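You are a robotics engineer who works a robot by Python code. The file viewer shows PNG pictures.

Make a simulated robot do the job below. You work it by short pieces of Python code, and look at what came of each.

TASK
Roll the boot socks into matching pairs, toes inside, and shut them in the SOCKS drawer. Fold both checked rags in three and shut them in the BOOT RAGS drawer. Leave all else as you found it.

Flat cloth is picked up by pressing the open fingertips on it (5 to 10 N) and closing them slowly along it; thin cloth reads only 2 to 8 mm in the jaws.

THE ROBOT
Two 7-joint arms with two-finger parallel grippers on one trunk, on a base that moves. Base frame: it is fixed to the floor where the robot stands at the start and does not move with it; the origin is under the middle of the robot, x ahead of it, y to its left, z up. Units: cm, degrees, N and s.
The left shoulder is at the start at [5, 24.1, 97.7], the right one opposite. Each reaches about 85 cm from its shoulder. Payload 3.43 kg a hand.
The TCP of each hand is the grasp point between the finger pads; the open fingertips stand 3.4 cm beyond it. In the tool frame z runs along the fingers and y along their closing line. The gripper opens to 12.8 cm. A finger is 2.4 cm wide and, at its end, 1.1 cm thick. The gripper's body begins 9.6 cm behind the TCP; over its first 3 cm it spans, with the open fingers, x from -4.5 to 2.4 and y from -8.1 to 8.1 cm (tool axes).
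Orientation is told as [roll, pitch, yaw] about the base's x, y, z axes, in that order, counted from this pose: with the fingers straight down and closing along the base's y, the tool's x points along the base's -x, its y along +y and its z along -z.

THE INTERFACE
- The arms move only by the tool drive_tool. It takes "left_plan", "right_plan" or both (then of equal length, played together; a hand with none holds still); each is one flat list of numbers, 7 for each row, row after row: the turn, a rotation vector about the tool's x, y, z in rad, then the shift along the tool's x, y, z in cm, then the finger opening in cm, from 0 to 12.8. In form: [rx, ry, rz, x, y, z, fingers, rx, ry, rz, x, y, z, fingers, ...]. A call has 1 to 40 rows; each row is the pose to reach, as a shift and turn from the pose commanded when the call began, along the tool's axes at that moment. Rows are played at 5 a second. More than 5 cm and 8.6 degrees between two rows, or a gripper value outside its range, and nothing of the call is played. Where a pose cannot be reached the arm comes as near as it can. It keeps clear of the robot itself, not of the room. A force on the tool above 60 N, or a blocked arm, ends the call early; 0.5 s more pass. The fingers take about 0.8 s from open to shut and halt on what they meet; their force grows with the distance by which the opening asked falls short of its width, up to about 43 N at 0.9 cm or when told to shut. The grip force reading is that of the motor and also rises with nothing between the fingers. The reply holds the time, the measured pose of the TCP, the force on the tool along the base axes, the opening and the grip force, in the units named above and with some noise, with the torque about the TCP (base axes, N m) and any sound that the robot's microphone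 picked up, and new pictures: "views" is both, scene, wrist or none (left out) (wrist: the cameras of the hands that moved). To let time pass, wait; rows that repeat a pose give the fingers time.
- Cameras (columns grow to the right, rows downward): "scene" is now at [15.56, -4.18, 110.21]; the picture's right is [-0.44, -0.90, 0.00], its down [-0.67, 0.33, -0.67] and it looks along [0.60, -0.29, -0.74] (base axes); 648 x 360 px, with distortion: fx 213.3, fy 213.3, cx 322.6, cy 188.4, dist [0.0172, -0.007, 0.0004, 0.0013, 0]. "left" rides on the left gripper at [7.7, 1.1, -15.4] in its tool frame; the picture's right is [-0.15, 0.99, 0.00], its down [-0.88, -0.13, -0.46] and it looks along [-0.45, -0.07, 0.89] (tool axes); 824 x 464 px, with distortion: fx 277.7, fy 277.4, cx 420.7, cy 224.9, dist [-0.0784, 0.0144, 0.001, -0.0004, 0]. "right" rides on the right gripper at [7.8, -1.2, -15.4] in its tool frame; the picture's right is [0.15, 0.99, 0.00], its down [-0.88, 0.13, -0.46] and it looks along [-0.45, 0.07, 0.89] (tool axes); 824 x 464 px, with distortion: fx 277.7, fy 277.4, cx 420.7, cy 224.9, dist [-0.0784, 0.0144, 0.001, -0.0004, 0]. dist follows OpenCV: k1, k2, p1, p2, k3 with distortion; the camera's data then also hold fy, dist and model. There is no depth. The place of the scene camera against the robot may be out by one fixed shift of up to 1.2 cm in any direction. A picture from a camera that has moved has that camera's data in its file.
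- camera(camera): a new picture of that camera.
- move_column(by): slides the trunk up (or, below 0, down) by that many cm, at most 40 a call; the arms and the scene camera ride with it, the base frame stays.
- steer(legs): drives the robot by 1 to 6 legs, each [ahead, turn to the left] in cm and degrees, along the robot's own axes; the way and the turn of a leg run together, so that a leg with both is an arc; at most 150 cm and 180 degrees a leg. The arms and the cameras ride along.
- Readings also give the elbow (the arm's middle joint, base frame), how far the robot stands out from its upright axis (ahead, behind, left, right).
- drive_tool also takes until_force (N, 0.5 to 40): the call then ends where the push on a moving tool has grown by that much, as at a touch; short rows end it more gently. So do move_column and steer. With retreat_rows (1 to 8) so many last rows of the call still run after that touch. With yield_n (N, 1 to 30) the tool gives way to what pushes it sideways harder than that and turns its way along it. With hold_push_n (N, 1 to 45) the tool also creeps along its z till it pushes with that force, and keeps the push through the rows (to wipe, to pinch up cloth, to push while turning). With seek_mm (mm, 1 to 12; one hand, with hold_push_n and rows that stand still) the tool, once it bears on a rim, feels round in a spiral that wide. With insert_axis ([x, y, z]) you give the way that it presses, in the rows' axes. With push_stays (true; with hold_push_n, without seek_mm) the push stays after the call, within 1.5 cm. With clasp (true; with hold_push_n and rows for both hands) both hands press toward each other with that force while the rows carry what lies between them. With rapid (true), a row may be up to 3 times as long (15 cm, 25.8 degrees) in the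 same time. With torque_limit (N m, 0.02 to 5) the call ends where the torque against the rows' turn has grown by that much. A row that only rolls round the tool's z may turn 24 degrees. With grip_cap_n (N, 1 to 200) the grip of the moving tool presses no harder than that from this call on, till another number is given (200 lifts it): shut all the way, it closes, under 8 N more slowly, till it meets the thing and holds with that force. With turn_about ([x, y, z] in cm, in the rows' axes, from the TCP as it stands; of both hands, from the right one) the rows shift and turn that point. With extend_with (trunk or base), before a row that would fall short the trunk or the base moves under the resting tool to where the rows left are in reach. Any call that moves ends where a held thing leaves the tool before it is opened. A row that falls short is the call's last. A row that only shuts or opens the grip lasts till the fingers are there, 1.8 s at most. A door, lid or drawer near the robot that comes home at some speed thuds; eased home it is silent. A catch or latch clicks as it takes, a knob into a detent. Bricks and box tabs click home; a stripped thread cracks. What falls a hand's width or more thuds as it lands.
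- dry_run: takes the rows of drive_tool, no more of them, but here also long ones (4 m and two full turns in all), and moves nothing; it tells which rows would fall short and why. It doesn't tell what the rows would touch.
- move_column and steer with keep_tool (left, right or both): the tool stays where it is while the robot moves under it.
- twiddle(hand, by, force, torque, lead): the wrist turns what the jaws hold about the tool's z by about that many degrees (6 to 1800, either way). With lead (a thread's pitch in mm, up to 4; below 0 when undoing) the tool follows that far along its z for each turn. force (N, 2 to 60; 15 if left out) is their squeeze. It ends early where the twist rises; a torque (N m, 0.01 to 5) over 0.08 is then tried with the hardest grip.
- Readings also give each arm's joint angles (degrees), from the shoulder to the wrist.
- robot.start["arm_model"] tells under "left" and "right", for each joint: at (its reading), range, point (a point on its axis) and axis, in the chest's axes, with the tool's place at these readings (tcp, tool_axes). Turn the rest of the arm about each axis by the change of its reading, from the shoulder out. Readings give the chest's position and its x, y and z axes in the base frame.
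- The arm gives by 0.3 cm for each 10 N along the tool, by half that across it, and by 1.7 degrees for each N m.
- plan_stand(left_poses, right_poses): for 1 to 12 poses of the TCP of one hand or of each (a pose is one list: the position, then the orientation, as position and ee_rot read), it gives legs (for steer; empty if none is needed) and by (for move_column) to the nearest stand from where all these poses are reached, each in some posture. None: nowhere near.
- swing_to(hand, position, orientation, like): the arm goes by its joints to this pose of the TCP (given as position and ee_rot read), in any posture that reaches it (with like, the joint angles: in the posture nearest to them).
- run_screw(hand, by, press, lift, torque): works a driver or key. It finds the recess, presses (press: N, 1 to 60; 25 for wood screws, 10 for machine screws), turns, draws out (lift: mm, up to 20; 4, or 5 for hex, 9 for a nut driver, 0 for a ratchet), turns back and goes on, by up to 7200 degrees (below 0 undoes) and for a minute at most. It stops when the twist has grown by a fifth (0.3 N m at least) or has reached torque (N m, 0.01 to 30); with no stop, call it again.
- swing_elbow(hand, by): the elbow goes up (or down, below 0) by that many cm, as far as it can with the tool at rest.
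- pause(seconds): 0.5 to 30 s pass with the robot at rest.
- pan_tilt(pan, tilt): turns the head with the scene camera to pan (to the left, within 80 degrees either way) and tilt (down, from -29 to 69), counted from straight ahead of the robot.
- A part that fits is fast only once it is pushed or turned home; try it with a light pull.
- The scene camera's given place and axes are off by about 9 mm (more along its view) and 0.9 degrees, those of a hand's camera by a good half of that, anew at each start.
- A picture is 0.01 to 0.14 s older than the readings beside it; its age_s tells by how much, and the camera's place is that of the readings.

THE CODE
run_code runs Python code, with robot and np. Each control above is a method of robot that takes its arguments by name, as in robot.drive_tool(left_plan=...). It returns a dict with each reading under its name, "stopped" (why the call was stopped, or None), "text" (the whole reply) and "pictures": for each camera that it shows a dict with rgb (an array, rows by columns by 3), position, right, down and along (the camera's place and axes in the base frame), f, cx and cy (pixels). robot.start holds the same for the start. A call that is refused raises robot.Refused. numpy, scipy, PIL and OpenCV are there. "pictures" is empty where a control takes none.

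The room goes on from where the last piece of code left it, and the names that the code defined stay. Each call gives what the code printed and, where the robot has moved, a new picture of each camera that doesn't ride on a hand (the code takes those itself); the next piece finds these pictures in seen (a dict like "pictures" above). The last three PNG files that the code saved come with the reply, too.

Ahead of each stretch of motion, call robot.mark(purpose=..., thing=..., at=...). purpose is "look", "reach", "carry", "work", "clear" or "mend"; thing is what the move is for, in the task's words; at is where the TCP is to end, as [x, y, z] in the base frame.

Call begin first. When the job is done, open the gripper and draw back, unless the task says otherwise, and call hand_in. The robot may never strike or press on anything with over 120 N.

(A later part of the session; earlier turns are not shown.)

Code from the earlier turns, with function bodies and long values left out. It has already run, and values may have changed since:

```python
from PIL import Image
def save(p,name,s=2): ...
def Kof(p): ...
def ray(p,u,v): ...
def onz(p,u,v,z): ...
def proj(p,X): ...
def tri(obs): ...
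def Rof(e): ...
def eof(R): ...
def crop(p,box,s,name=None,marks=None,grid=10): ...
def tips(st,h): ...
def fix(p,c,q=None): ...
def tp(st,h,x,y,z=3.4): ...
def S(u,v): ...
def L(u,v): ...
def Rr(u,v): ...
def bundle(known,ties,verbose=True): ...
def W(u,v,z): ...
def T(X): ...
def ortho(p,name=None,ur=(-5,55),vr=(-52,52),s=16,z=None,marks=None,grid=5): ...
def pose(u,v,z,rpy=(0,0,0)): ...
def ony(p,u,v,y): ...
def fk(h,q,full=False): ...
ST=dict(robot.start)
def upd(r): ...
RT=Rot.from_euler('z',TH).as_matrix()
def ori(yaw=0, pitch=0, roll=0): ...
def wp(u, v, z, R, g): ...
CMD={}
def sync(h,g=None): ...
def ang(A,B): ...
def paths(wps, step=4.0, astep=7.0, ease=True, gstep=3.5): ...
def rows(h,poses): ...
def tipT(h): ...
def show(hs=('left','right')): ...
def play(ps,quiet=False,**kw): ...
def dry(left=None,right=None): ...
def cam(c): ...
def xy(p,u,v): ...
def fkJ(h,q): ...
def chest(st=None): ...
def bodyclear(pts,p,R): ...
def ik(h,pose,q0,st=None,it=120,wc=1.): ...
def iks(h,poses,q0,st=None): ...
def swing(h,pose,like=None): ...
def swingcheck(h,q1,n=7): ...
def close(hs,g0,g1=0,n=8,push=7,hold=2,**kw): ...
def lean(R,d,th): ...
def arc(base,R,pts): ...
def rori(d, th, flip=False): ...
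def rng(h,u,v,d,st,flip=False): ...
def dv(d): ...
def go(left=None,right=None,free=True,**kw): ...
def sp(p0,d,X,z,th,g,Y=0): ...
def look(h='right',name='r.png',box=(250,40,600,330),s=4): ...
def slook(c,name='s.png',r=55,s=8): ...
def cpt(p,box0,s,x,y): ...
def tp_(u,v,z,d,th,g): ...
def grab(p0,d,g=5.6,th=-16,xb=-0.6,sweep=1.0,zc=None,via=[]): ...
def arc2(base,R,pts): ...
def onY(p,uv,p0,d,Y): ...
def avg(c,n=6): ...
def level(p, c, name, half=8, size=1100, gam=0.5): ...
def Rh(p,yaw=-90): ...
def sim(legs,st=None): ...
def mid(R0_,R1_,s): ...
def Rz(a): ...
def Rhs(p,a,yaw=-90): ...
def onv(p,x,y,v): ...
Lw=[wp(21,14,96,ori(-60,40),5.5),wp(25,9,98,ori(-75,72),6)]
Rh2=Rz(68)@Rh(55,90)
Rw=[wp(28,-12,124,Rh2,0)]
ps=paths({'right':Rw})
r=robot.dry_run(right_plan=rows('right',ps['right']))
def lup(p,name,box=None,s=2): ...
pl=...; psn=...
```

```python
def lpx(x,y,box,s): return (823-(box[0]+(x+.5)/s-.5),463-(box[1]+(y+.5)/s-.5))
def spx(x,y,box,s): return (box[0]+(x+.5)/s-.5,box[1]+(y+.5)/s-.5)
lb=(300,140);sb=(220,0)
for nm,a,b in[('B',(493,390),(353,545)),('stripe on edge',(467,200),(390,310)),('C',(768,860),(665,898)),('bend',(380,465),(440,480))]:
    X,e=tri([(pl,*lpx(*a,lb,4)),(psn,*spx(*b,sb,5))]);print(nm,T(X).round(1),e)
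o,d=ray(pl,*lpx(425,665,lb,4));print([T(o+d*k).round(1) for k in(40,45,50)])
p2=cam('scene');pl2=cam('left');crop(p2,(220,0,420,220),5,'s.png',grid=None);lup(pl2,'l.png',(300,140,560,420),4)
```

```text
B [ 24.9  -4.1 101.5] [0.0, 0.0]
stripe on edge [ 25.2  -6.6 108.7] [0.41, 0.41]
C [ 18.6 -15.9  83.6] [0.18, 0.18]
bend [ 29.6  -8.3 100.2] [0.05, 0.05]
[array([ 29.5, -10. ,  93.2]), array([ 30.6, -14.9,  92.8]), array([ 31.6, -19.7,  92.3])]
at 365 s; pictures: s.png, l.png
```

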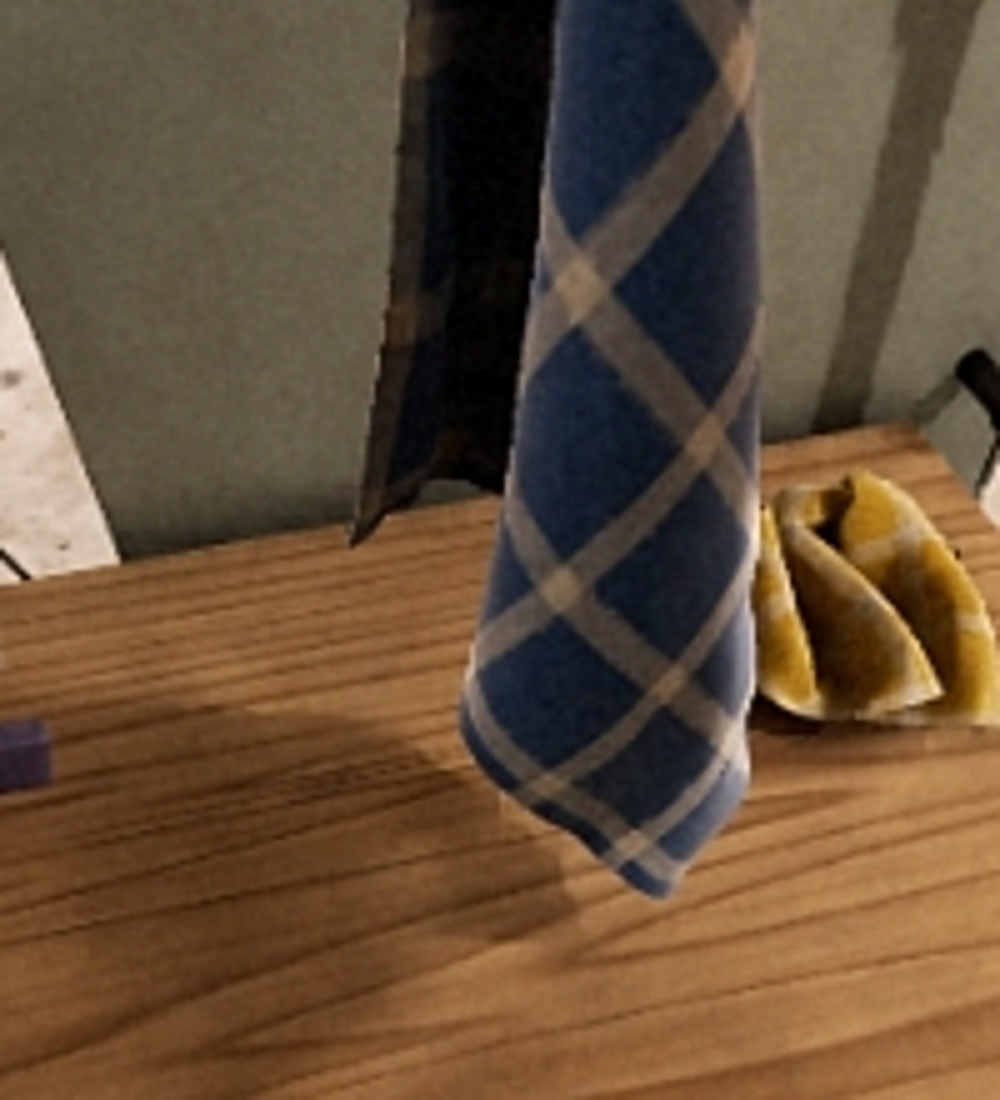

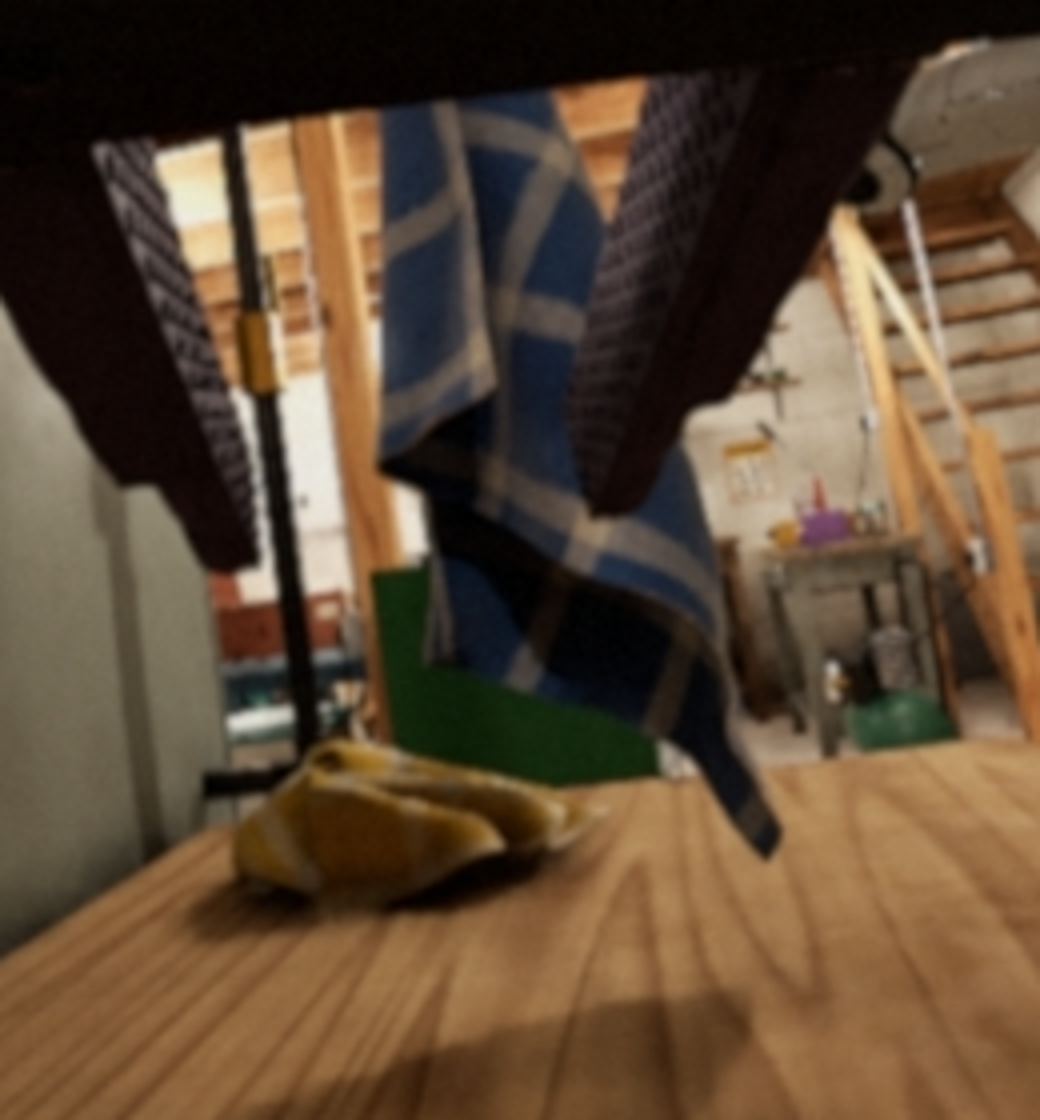

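```python
Rb=ori(-50,78);zb=RT.T@Rb[:,2];gb=np.array([26.5,-6.1,102.3])
Lw=[wp(*(gb-8*zb+[0,1.5,-0.5]),ori(-56,77),5),wp(*(gb-4*zb),Rb,4.6),wp(*gb,Rb,4.4)]
sync('left');ps=paths({'left':Lw});r=robot.dry_run(left_plan=rows('left',ps['left']));print(len(ps['left']),r['text'])
if 'fall short' not in r['text']:
    robot.mark(purpose='reach',thing='blue checked rag',at=[float(x) for x in Lw[-1][0]])
    go(left=Lw,step=2.5)
    psn=cam('scene');pl=cam('left');crop(psn,(220,0,420,220),5,'s.png',grid=None);lup(pl,'l.png',(280,140,560,400),4)
```

```text
7 every row is in reach
rows 10 stopped None ["left joints allow a turn about the tool's z of: [320.0, -110.0]"]
left tip [ 26.5   -6.16 102.25] err 0.07 0.3 F [3.1, -2.6, 1.4] g 4.59 0.0 q [35.3, 31.5, -49.3, 129.7, 24.7, -46.1, 26.8] elb [-0. 39. 94.]
at 367 s; pictures: scene, s.png, l.png
```

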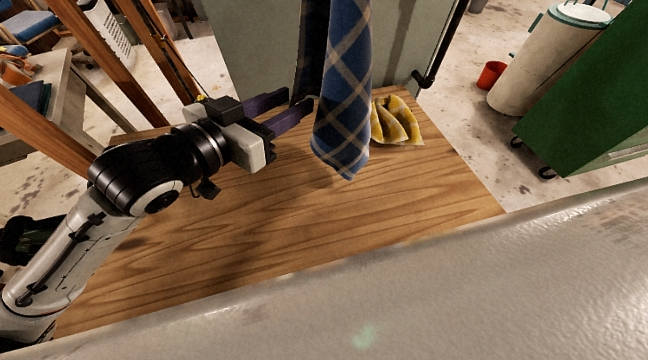

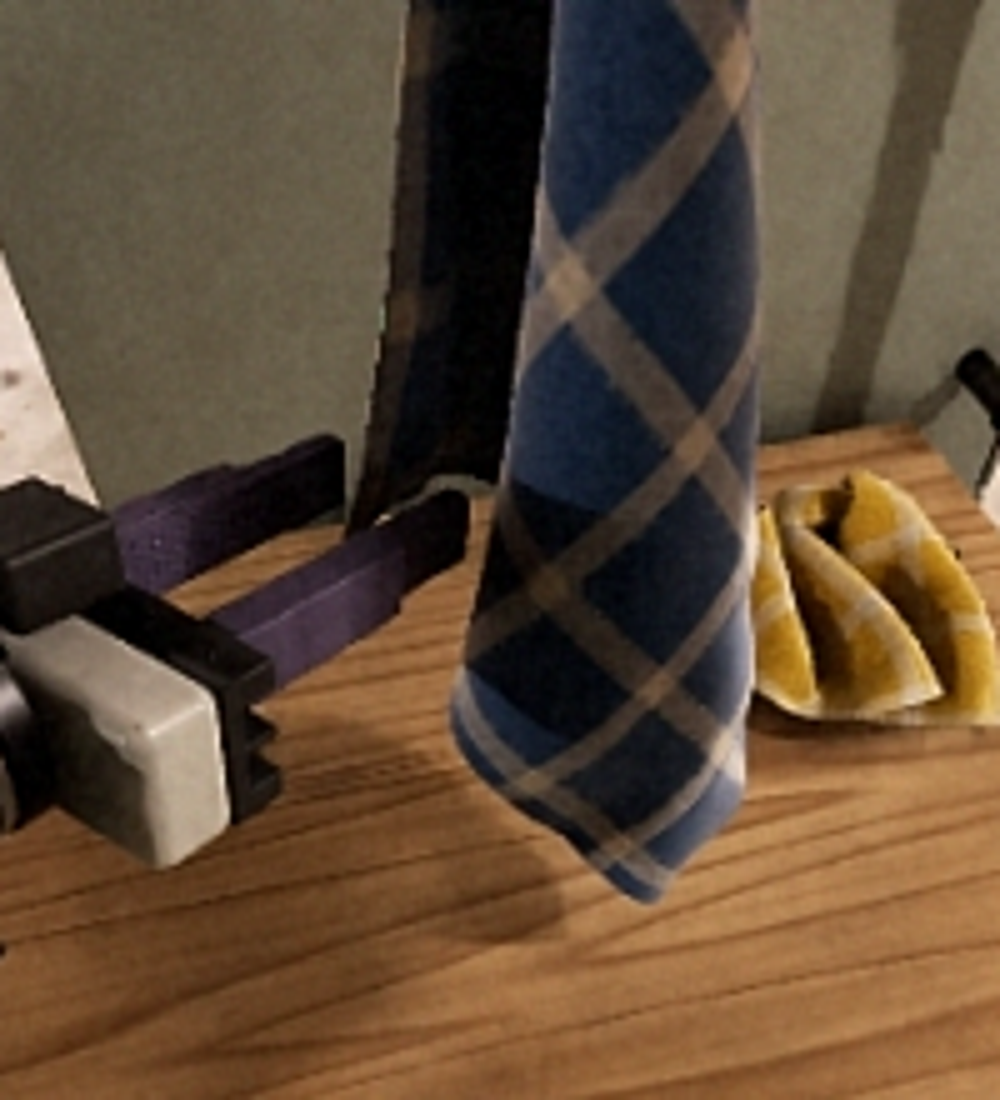

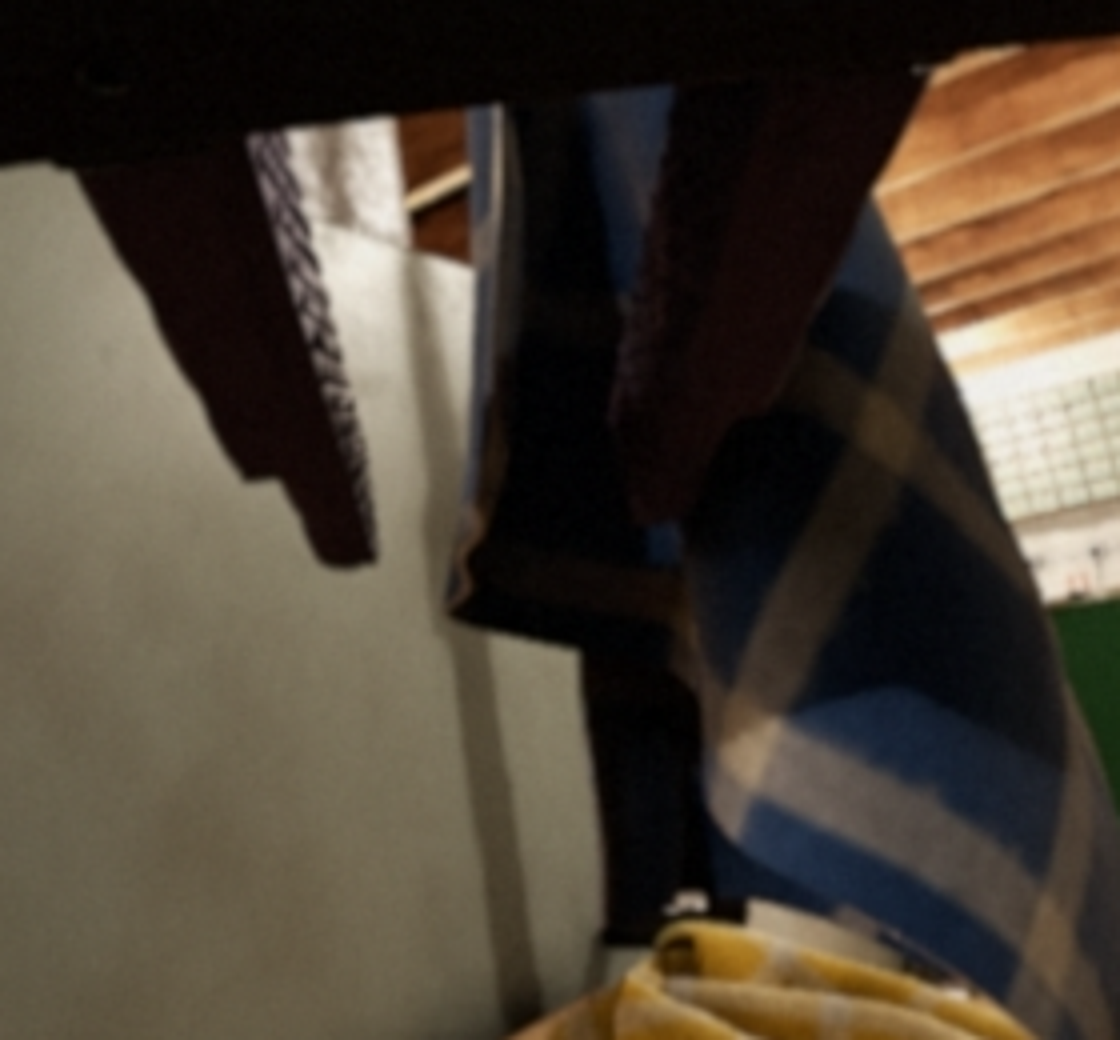

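```python
r=close(['left'],4.4,0,n=2,push=None,hold=1)
sync('left',0);sync('right',0)
RL=Rh(45,-90);RR=Rh(45,90);RLc=CMD['left'][1];RRc=CMD['right'][1]
tl=tipT('left');tr=tipT('right')
Lw=[];Rw=[]
d0=tl-tr;L0=np.linalg.norm(d0);d1=np.array([0,23.,0]);c0=(tl+tr)/2;c1=np.array([38,12,118.])
for s in(.25,.5,.75,1):
    d=(1-s)*d0/L0+s*d1/23;d=d/np.linalg.norm(d)*(23 if s==1 else 21.3);c=c0+(c1-c0)*s+[0,0,3*np.sin(np.pi*s)]
    Lw.append(wp(*(c+d/2),mid(RLc,RL,s),0));Rw.append(wp(*(c-d/2),mid(RRc,RR,s),0))
iks('left',Lw,np.array(ST['left_joint angles']));iks('right',Rw,np.array(ST['right_joint angles']))
ps=paths({'left':Lw,'right':Rw},astep=6);r=robot.dry_run(left_plan=rows('left',ps['left']),right_plan=rows('right',ps['right']));print(len(ps['left']),r['text'])
if 'fall short' not in r['text'] and ST['left_grip_width']>0.03:
    robot.mark(purpose='work',thing='blue checked rag',at=[float(x) for x in Lw[-1][0]])
    go(left=Lw,right=Rw,astep=6,free=False)
    upd(robot.pause(seconds=1.5))
psn=cam('scene');save(psn,'s.png',2);pl=cam('left');save(pl,'l.png',2);pr=cam('right');save(pr,'r.png',2)
```

```text
rows 4 stopped None ["left joints allow a turn about the tool's z of: [320.0, -110.0]"]
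left tip [ 26.5   -6.13 102.25] err 0.05 0.3 F [3.4, -2.9, 2.4] g 0.19 43.1 q [35.3, 31.5, -49.3, 129.7, 24.7, -46.2, 26.8] elb [-0. 39. 94.]
left [ 64.  46. -53. 129.  53. -58.  17.] err 0.0 0.0 body 18.9 elb [  4.  45. 107.]
left [ 90.  53. -65. 120.  74. -67.  -2.] err 0.0 0.0 body 21.9 elb [  3.  48. 117.]
left [110.  52. -78. 109.  81. -76. -20.] err 0.0 0.0 body 21.7 elb [  3.  47. 123.]
left [119.  49. -88. 101.  78. -82. -36.] err 0.0 0.0 body 21.1 elb [  2.  46. 127.]
right [106.  47. -61.  97. 103. -76. -82.] err 0.0 0.0 body 20.8 elb [  4. -45. 123.]
right [116.  40. -72.  98.  92. -76. -58.] err 0.0 0.0 body 19.3 elb [  5. -42. 127.]
right [121.  27. -84.  95.  82. -78. -34.] err 0.0 0.0 body 16.4 elb [  7. -36. 131.]
right [124.  10. -94.  83.  80. -83. -17.] err 0.0 0.0 body 12.0 elb [  9. -27. 133.]
16 every row is in reach
rows 16 stopped None ["left joints allow a turn about the tool's z of: [130.0, -220.0]", "right joints allow a turn about the tool's z of: [210.0, -150.0]"]
left tip [ 37.95  23.58 118.01] err 0.08 0.4 F [-0.5, -1.8, 1.0] g 0.19 42.7 q [96.0, 43.4, -56.8, 101.5, 63.6, -99.2, -41.9] elb [  6.  44. 119.]
right tip [ 37.98   0.41 117.98] err 0.11 0.4 F [-0.2, -0.1, -0.9] g 0.19 16.6 q [119.5, 10.4, -88.7, 83.2, 74.9, -86.5, -17.3] elb [ 10. -28. 131.]
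at 375 s; pictures: scene, s.png, l.png, r.png
```

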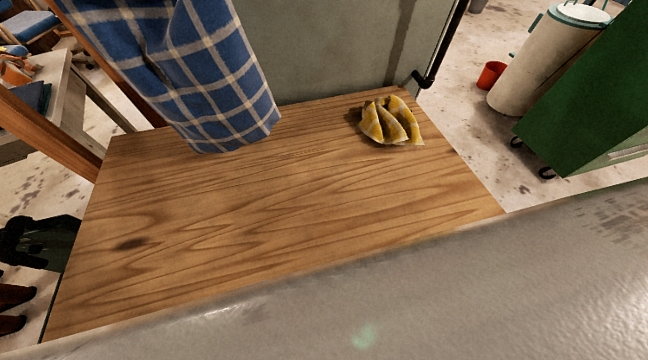

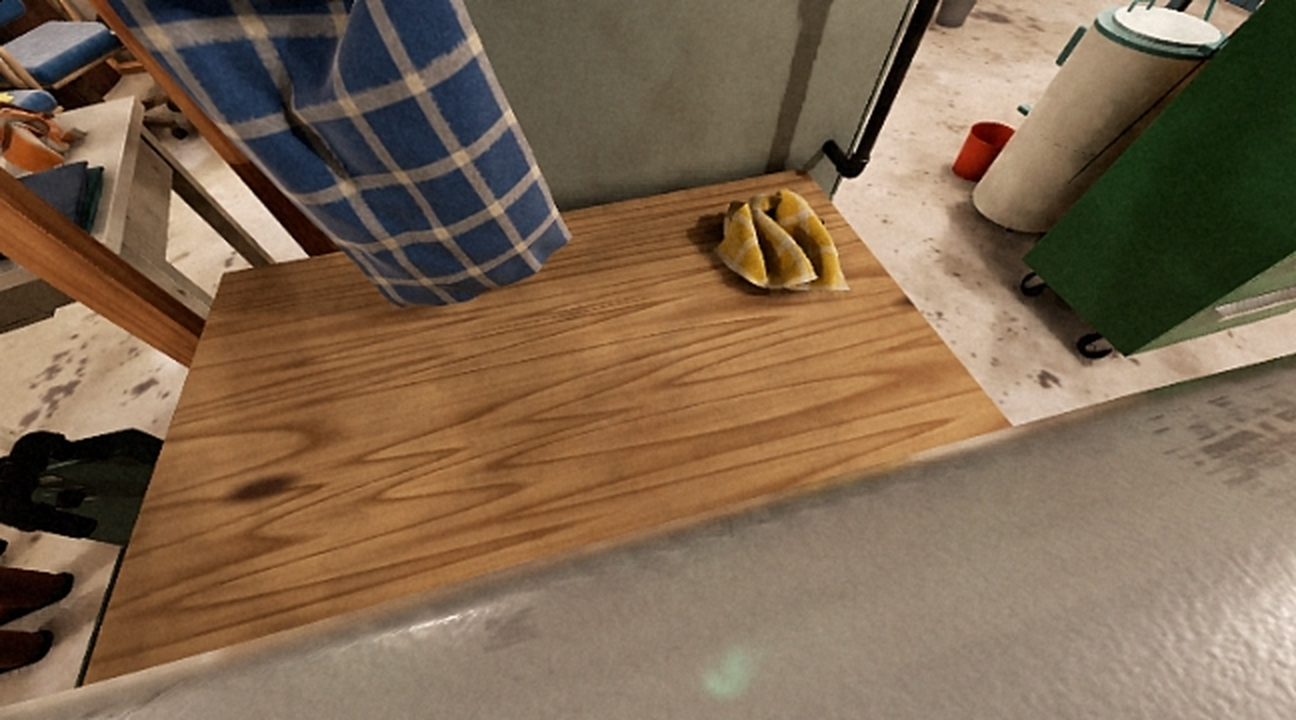

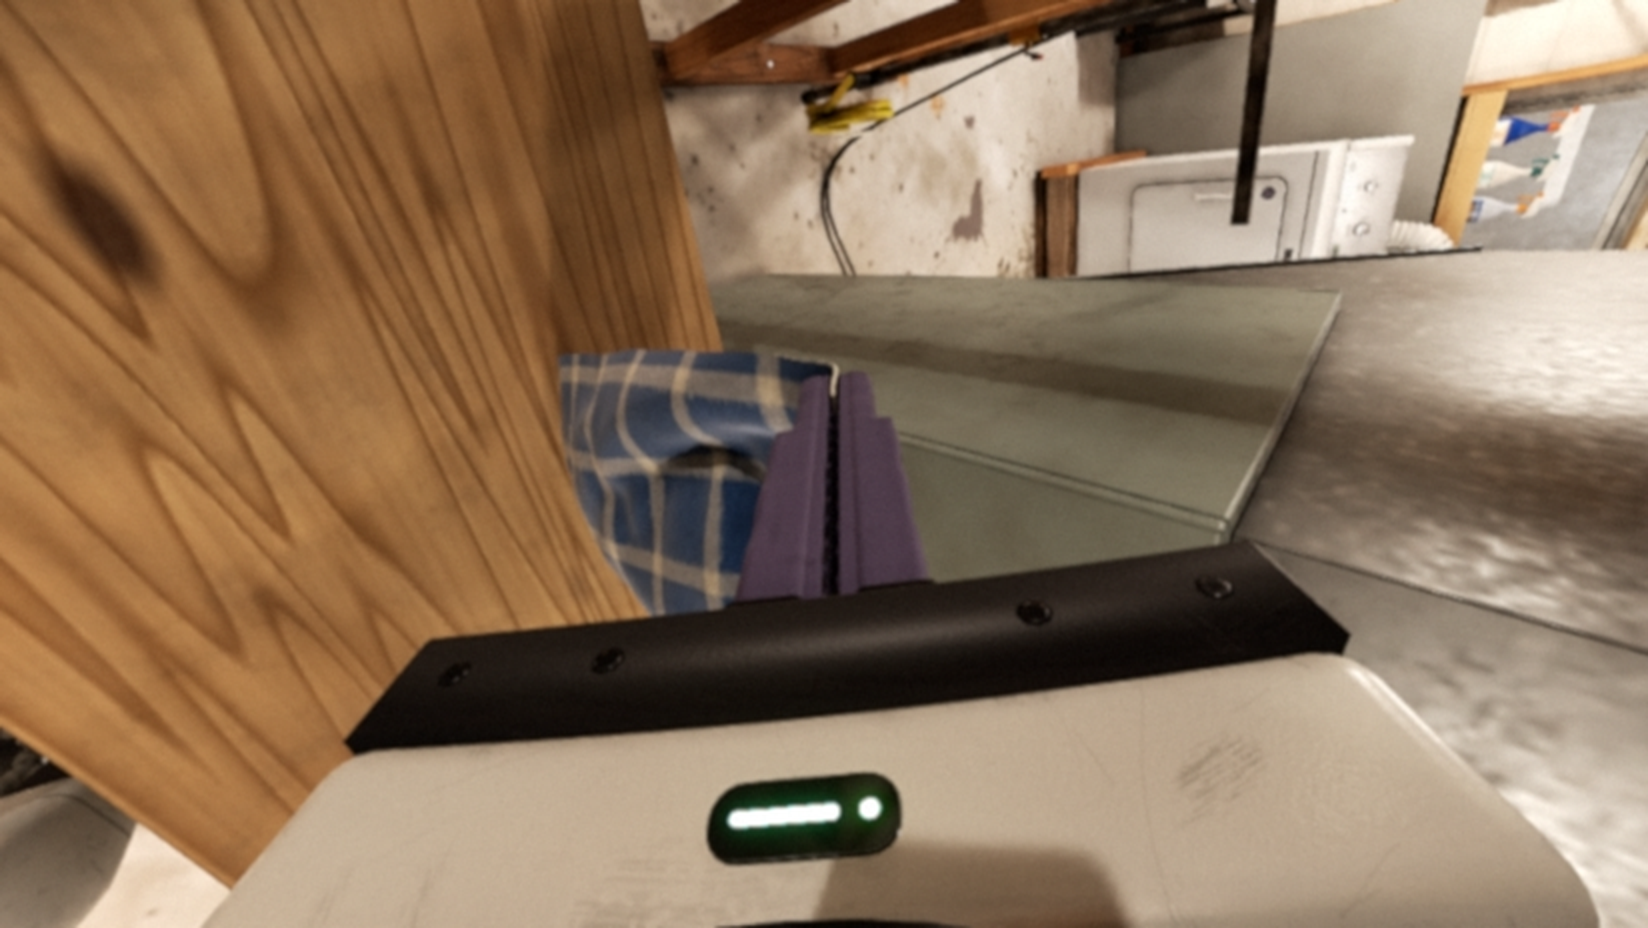

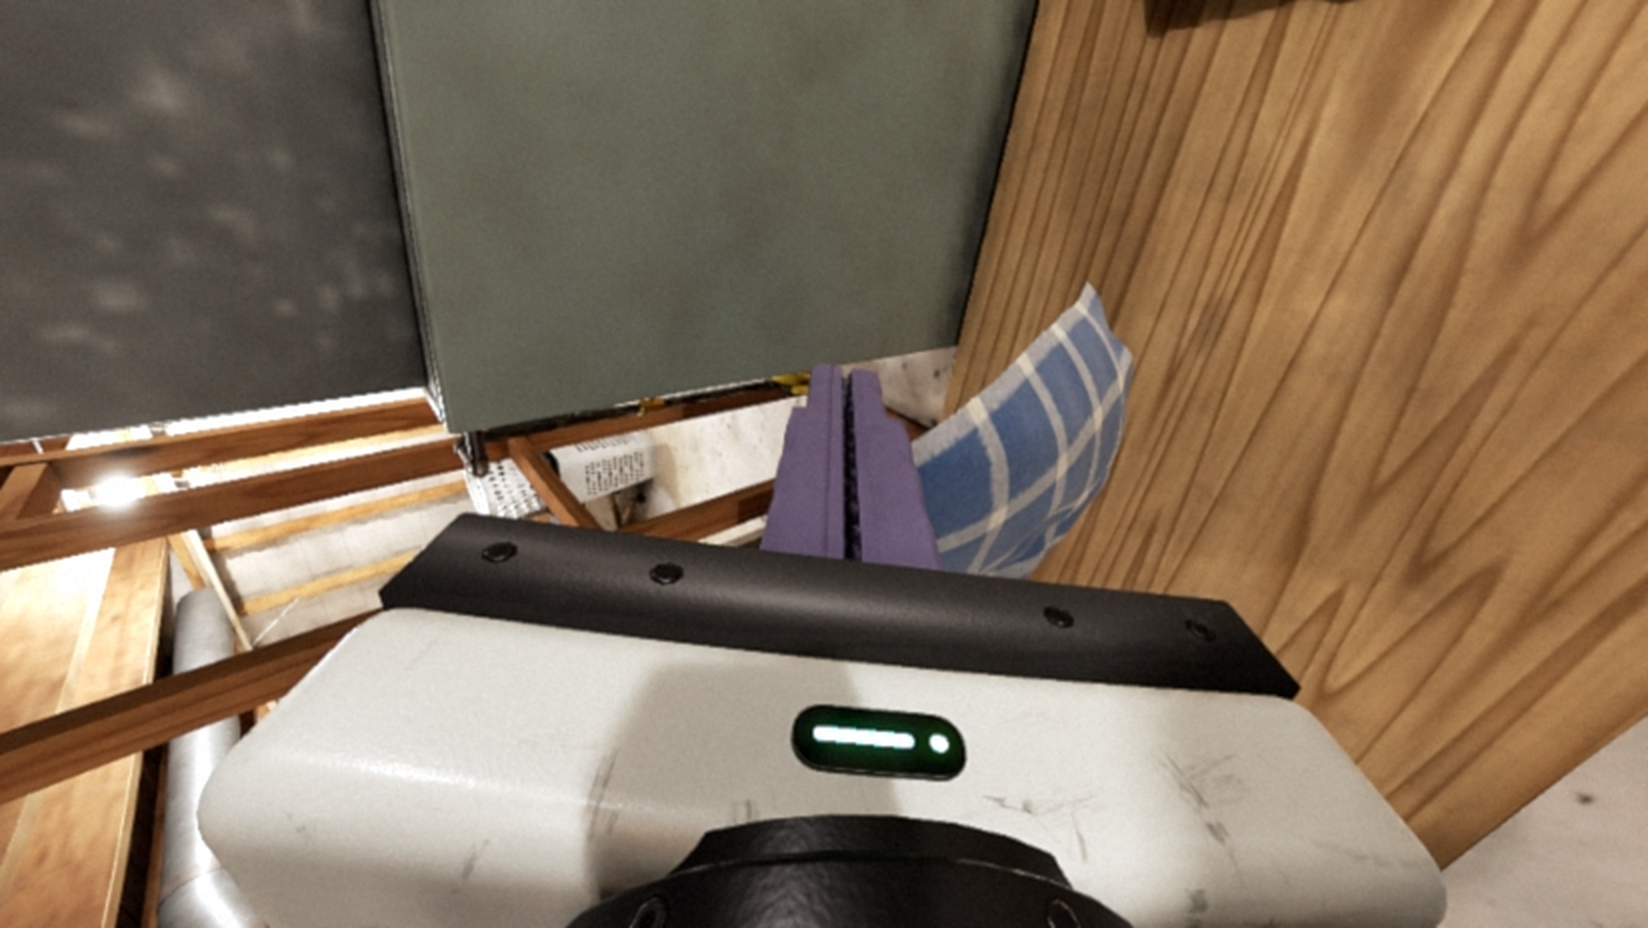

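```python
for nm,o in[('D',[(psn,570/2,238/2),(pr,1088/2,283/2)]),('C',[(psn,400/2,305/2),(pl,560/2,355/2)])]:
    X,e=tri(o);print(nm,T(X).round(1),e)
def pair(u,vc,z,wd,p,g=0,out=0):
    return wp(u,vc+wd/2,z,Rhs(p,-out,-90) if out else Rh(p,-90),g),wp(u,vc-wd/2,z,Rhs(p,out,90) if out else Rh(p,90),g)
def both(pts,check=True,**kw):
    Lw=[a for a,b in pts];Rw=[b for a,b in pts]
    if check:
        ps=paths({'left':Lw,'right':Rw});r=robot.dry_run(left_plan=rows('left',ps['left'][:40]),right_plan=rows('right',ps['right'][:40]))
        if 'fall short' in r['text']: print(len(ps['left']),r['text']);return None
    return go(left=Lw,right=Rw,free=False,**kw)
pts=[pair(42.5,12,113,24,42),pair(40,12,108.5,24.2,38),pair(33,12,102.5,24.2,32),pair(24,12,96.5,24.2,22),pair(14.5,12,92,24.2,10)]
robot.mark(purpose='work',thing='blue checked rag',at=[float(x) for x in pts[-1][0][0]])
r=both(pts,step=2.5)
psn=avg('scene');ortho(psn,'o.png',ur=(0,50),vr=(-12,36),s=22);pl=cam('left');save(pl,'l.png',2);pr=cam('right');save(pr,'r.png',2)
```

```text
D [42.  -2.9 85.8] [0.77, 0.77]
C [39.1 21.1 82. ] [0.0, 0.0]
rows 18 stopped None ["left joints allow a turn about the tool's z of: [150.0, -190.0]", "right joints allow a turn about the tool's z of: [160.0, -180.0]"]
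left tip [14.33 24.08 92.07] err 0.2 0.3 F [0.1, -2.2, 1.4] g 0.19 43.3 q [70.3, 62.4, -61.4, 135.6, 81.7, -100.8, -20.5] elb [ -2.  51. 111.]
right tip [14.55 -0.18 91.94] err 0.1 0.2 F [0.3, 0.4, 0.6] g 0.19 17.1 q [100.2, 14.7, -93.9, 115.2, 88.4, -86.6, 10.3] elb [ 13. -30. 121.]
at 379 s; pictures: scene, o.png, l.png, r.png
```

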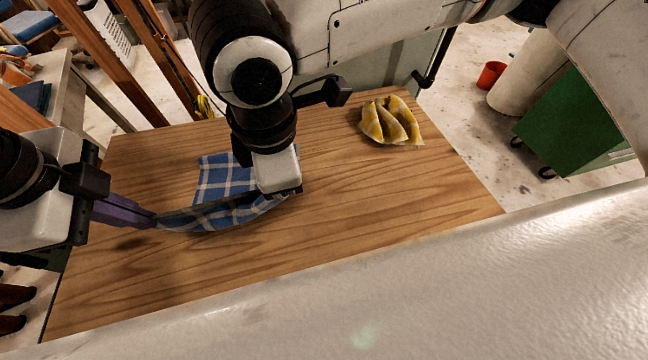

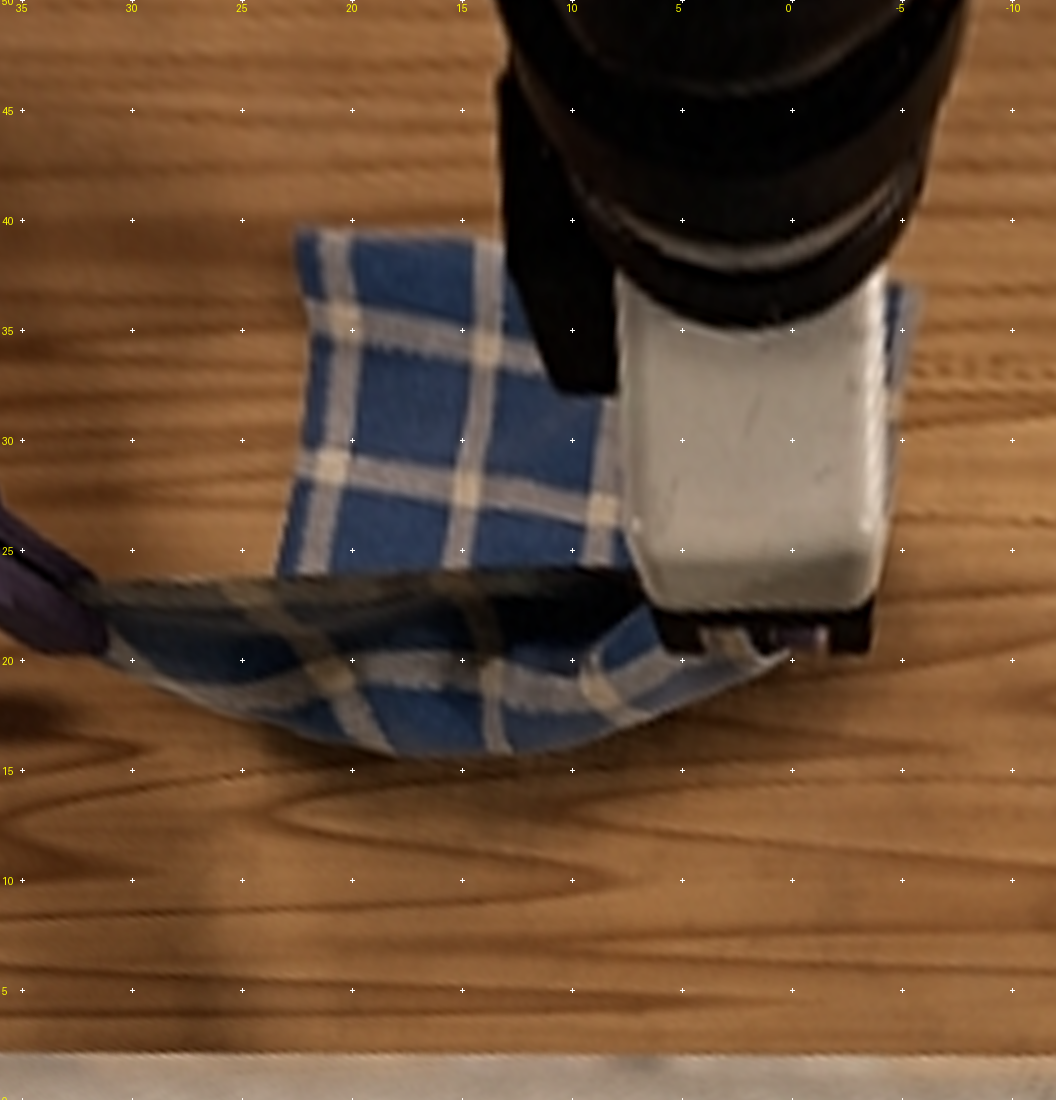

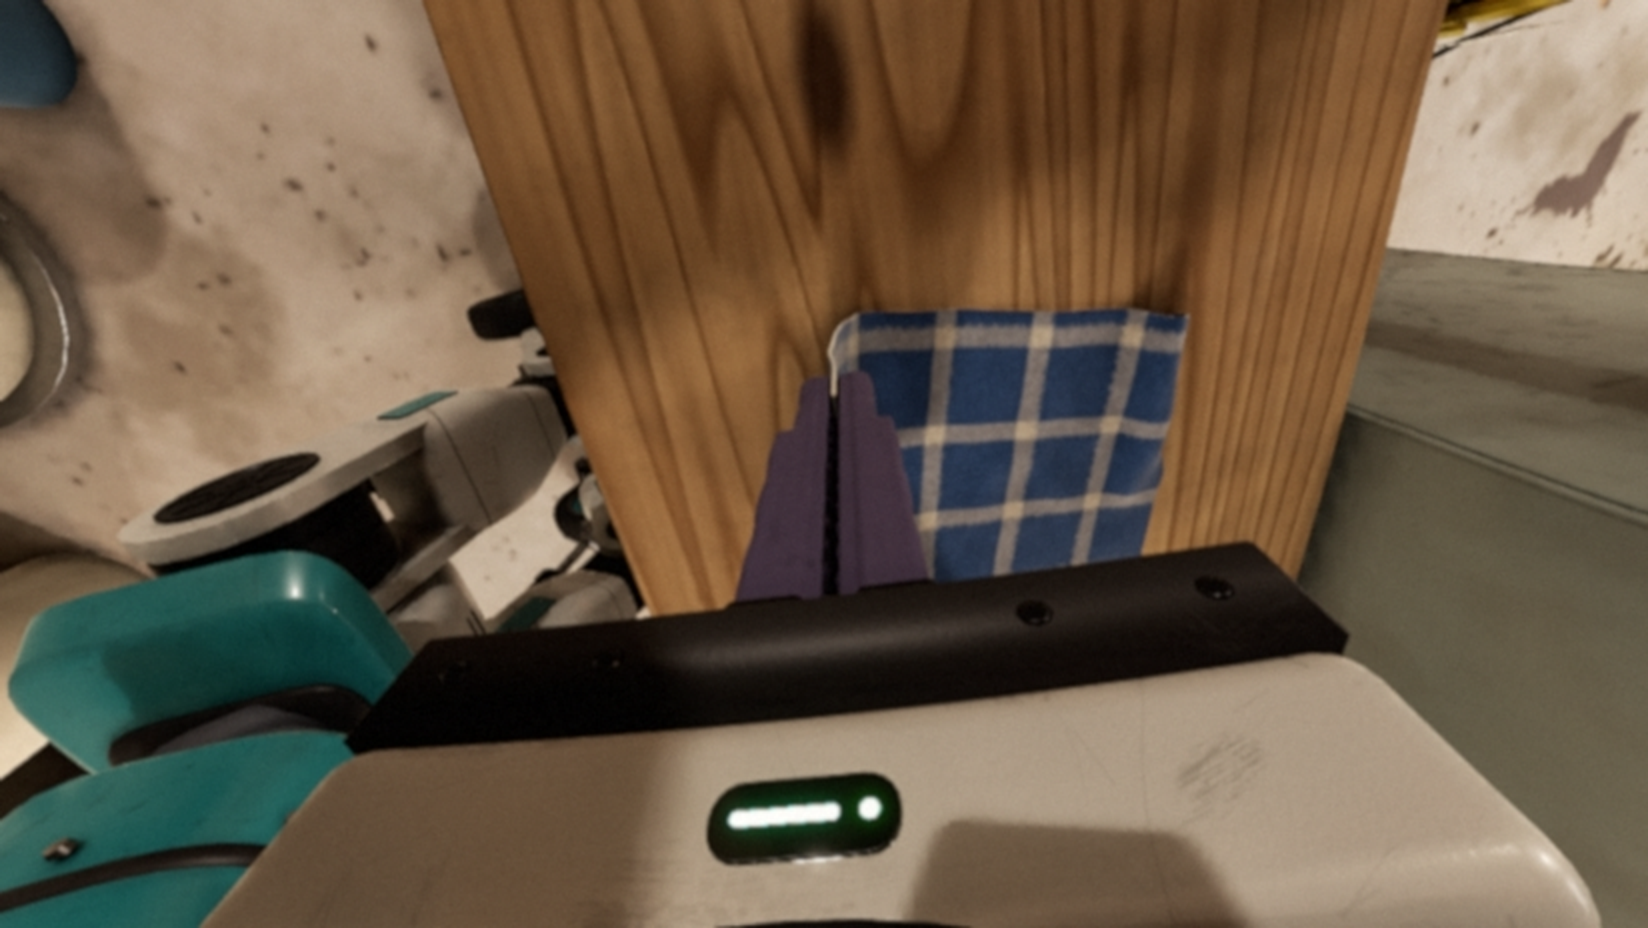

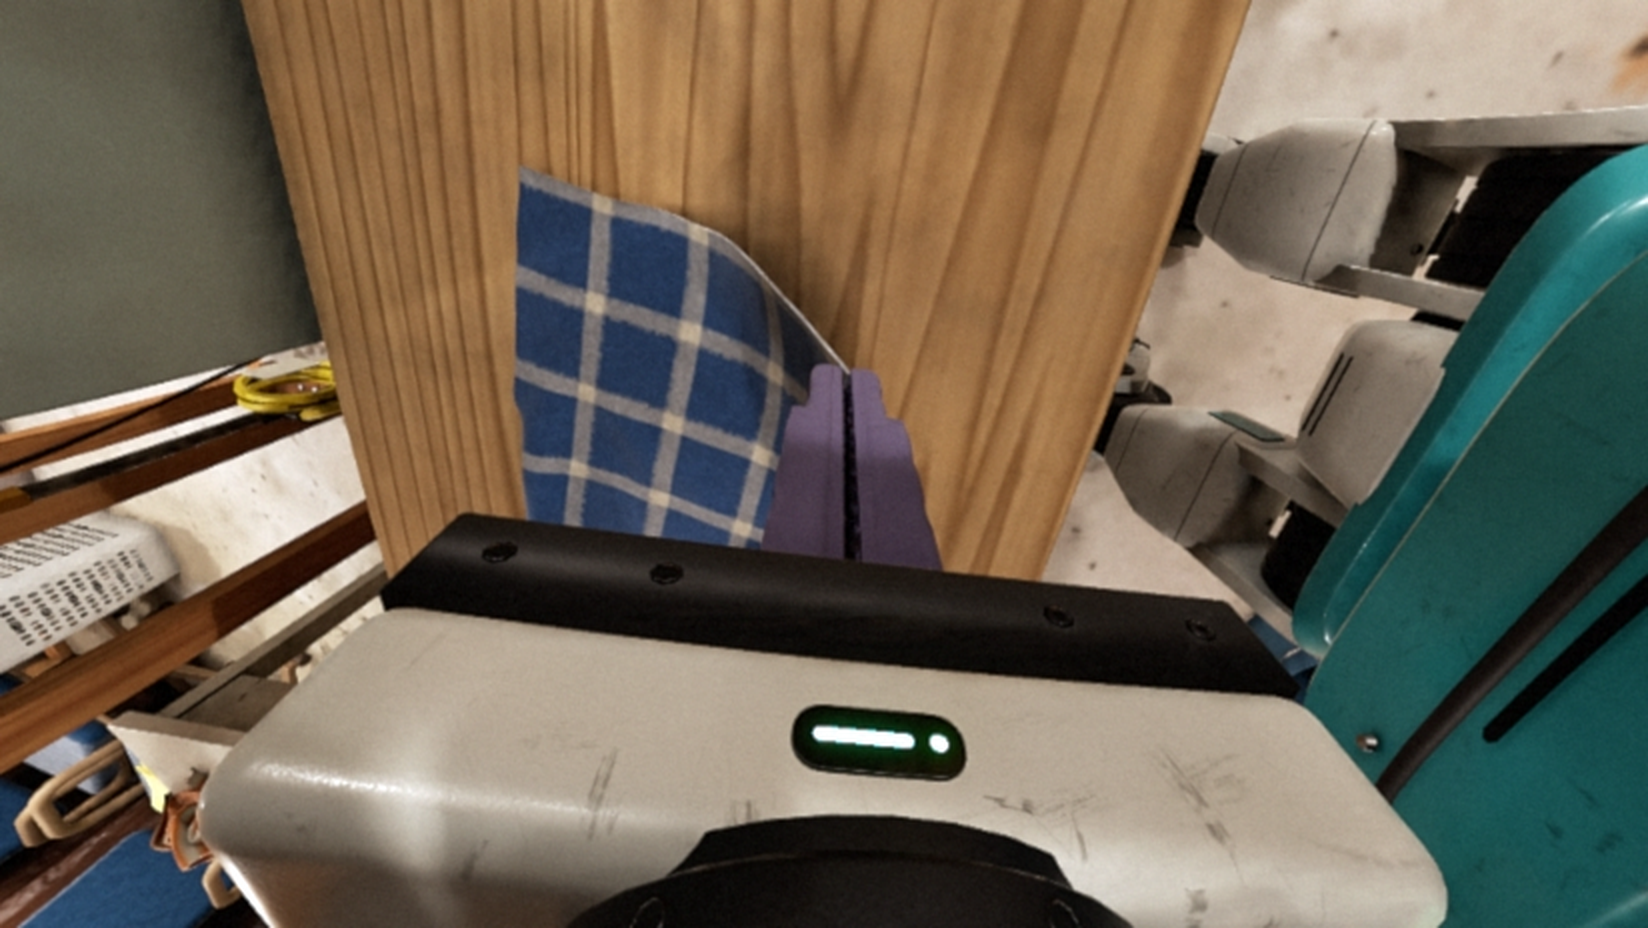

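```python
pl=avg('left');pr=avg('right')
ortho(pl,'l.png',ur=(6,46),vr=(-10,32),s=26,z=80.15,grid=2);ortho(pr,'r.png',ur=(6,46),vr=(-10,32),s=26,z=80.15,grid=2);crop(psn,(140,130,320,250),7,'s.png',grid=None)
```

```text
at 379 s; pictures: l.png, r.png, s.png
```

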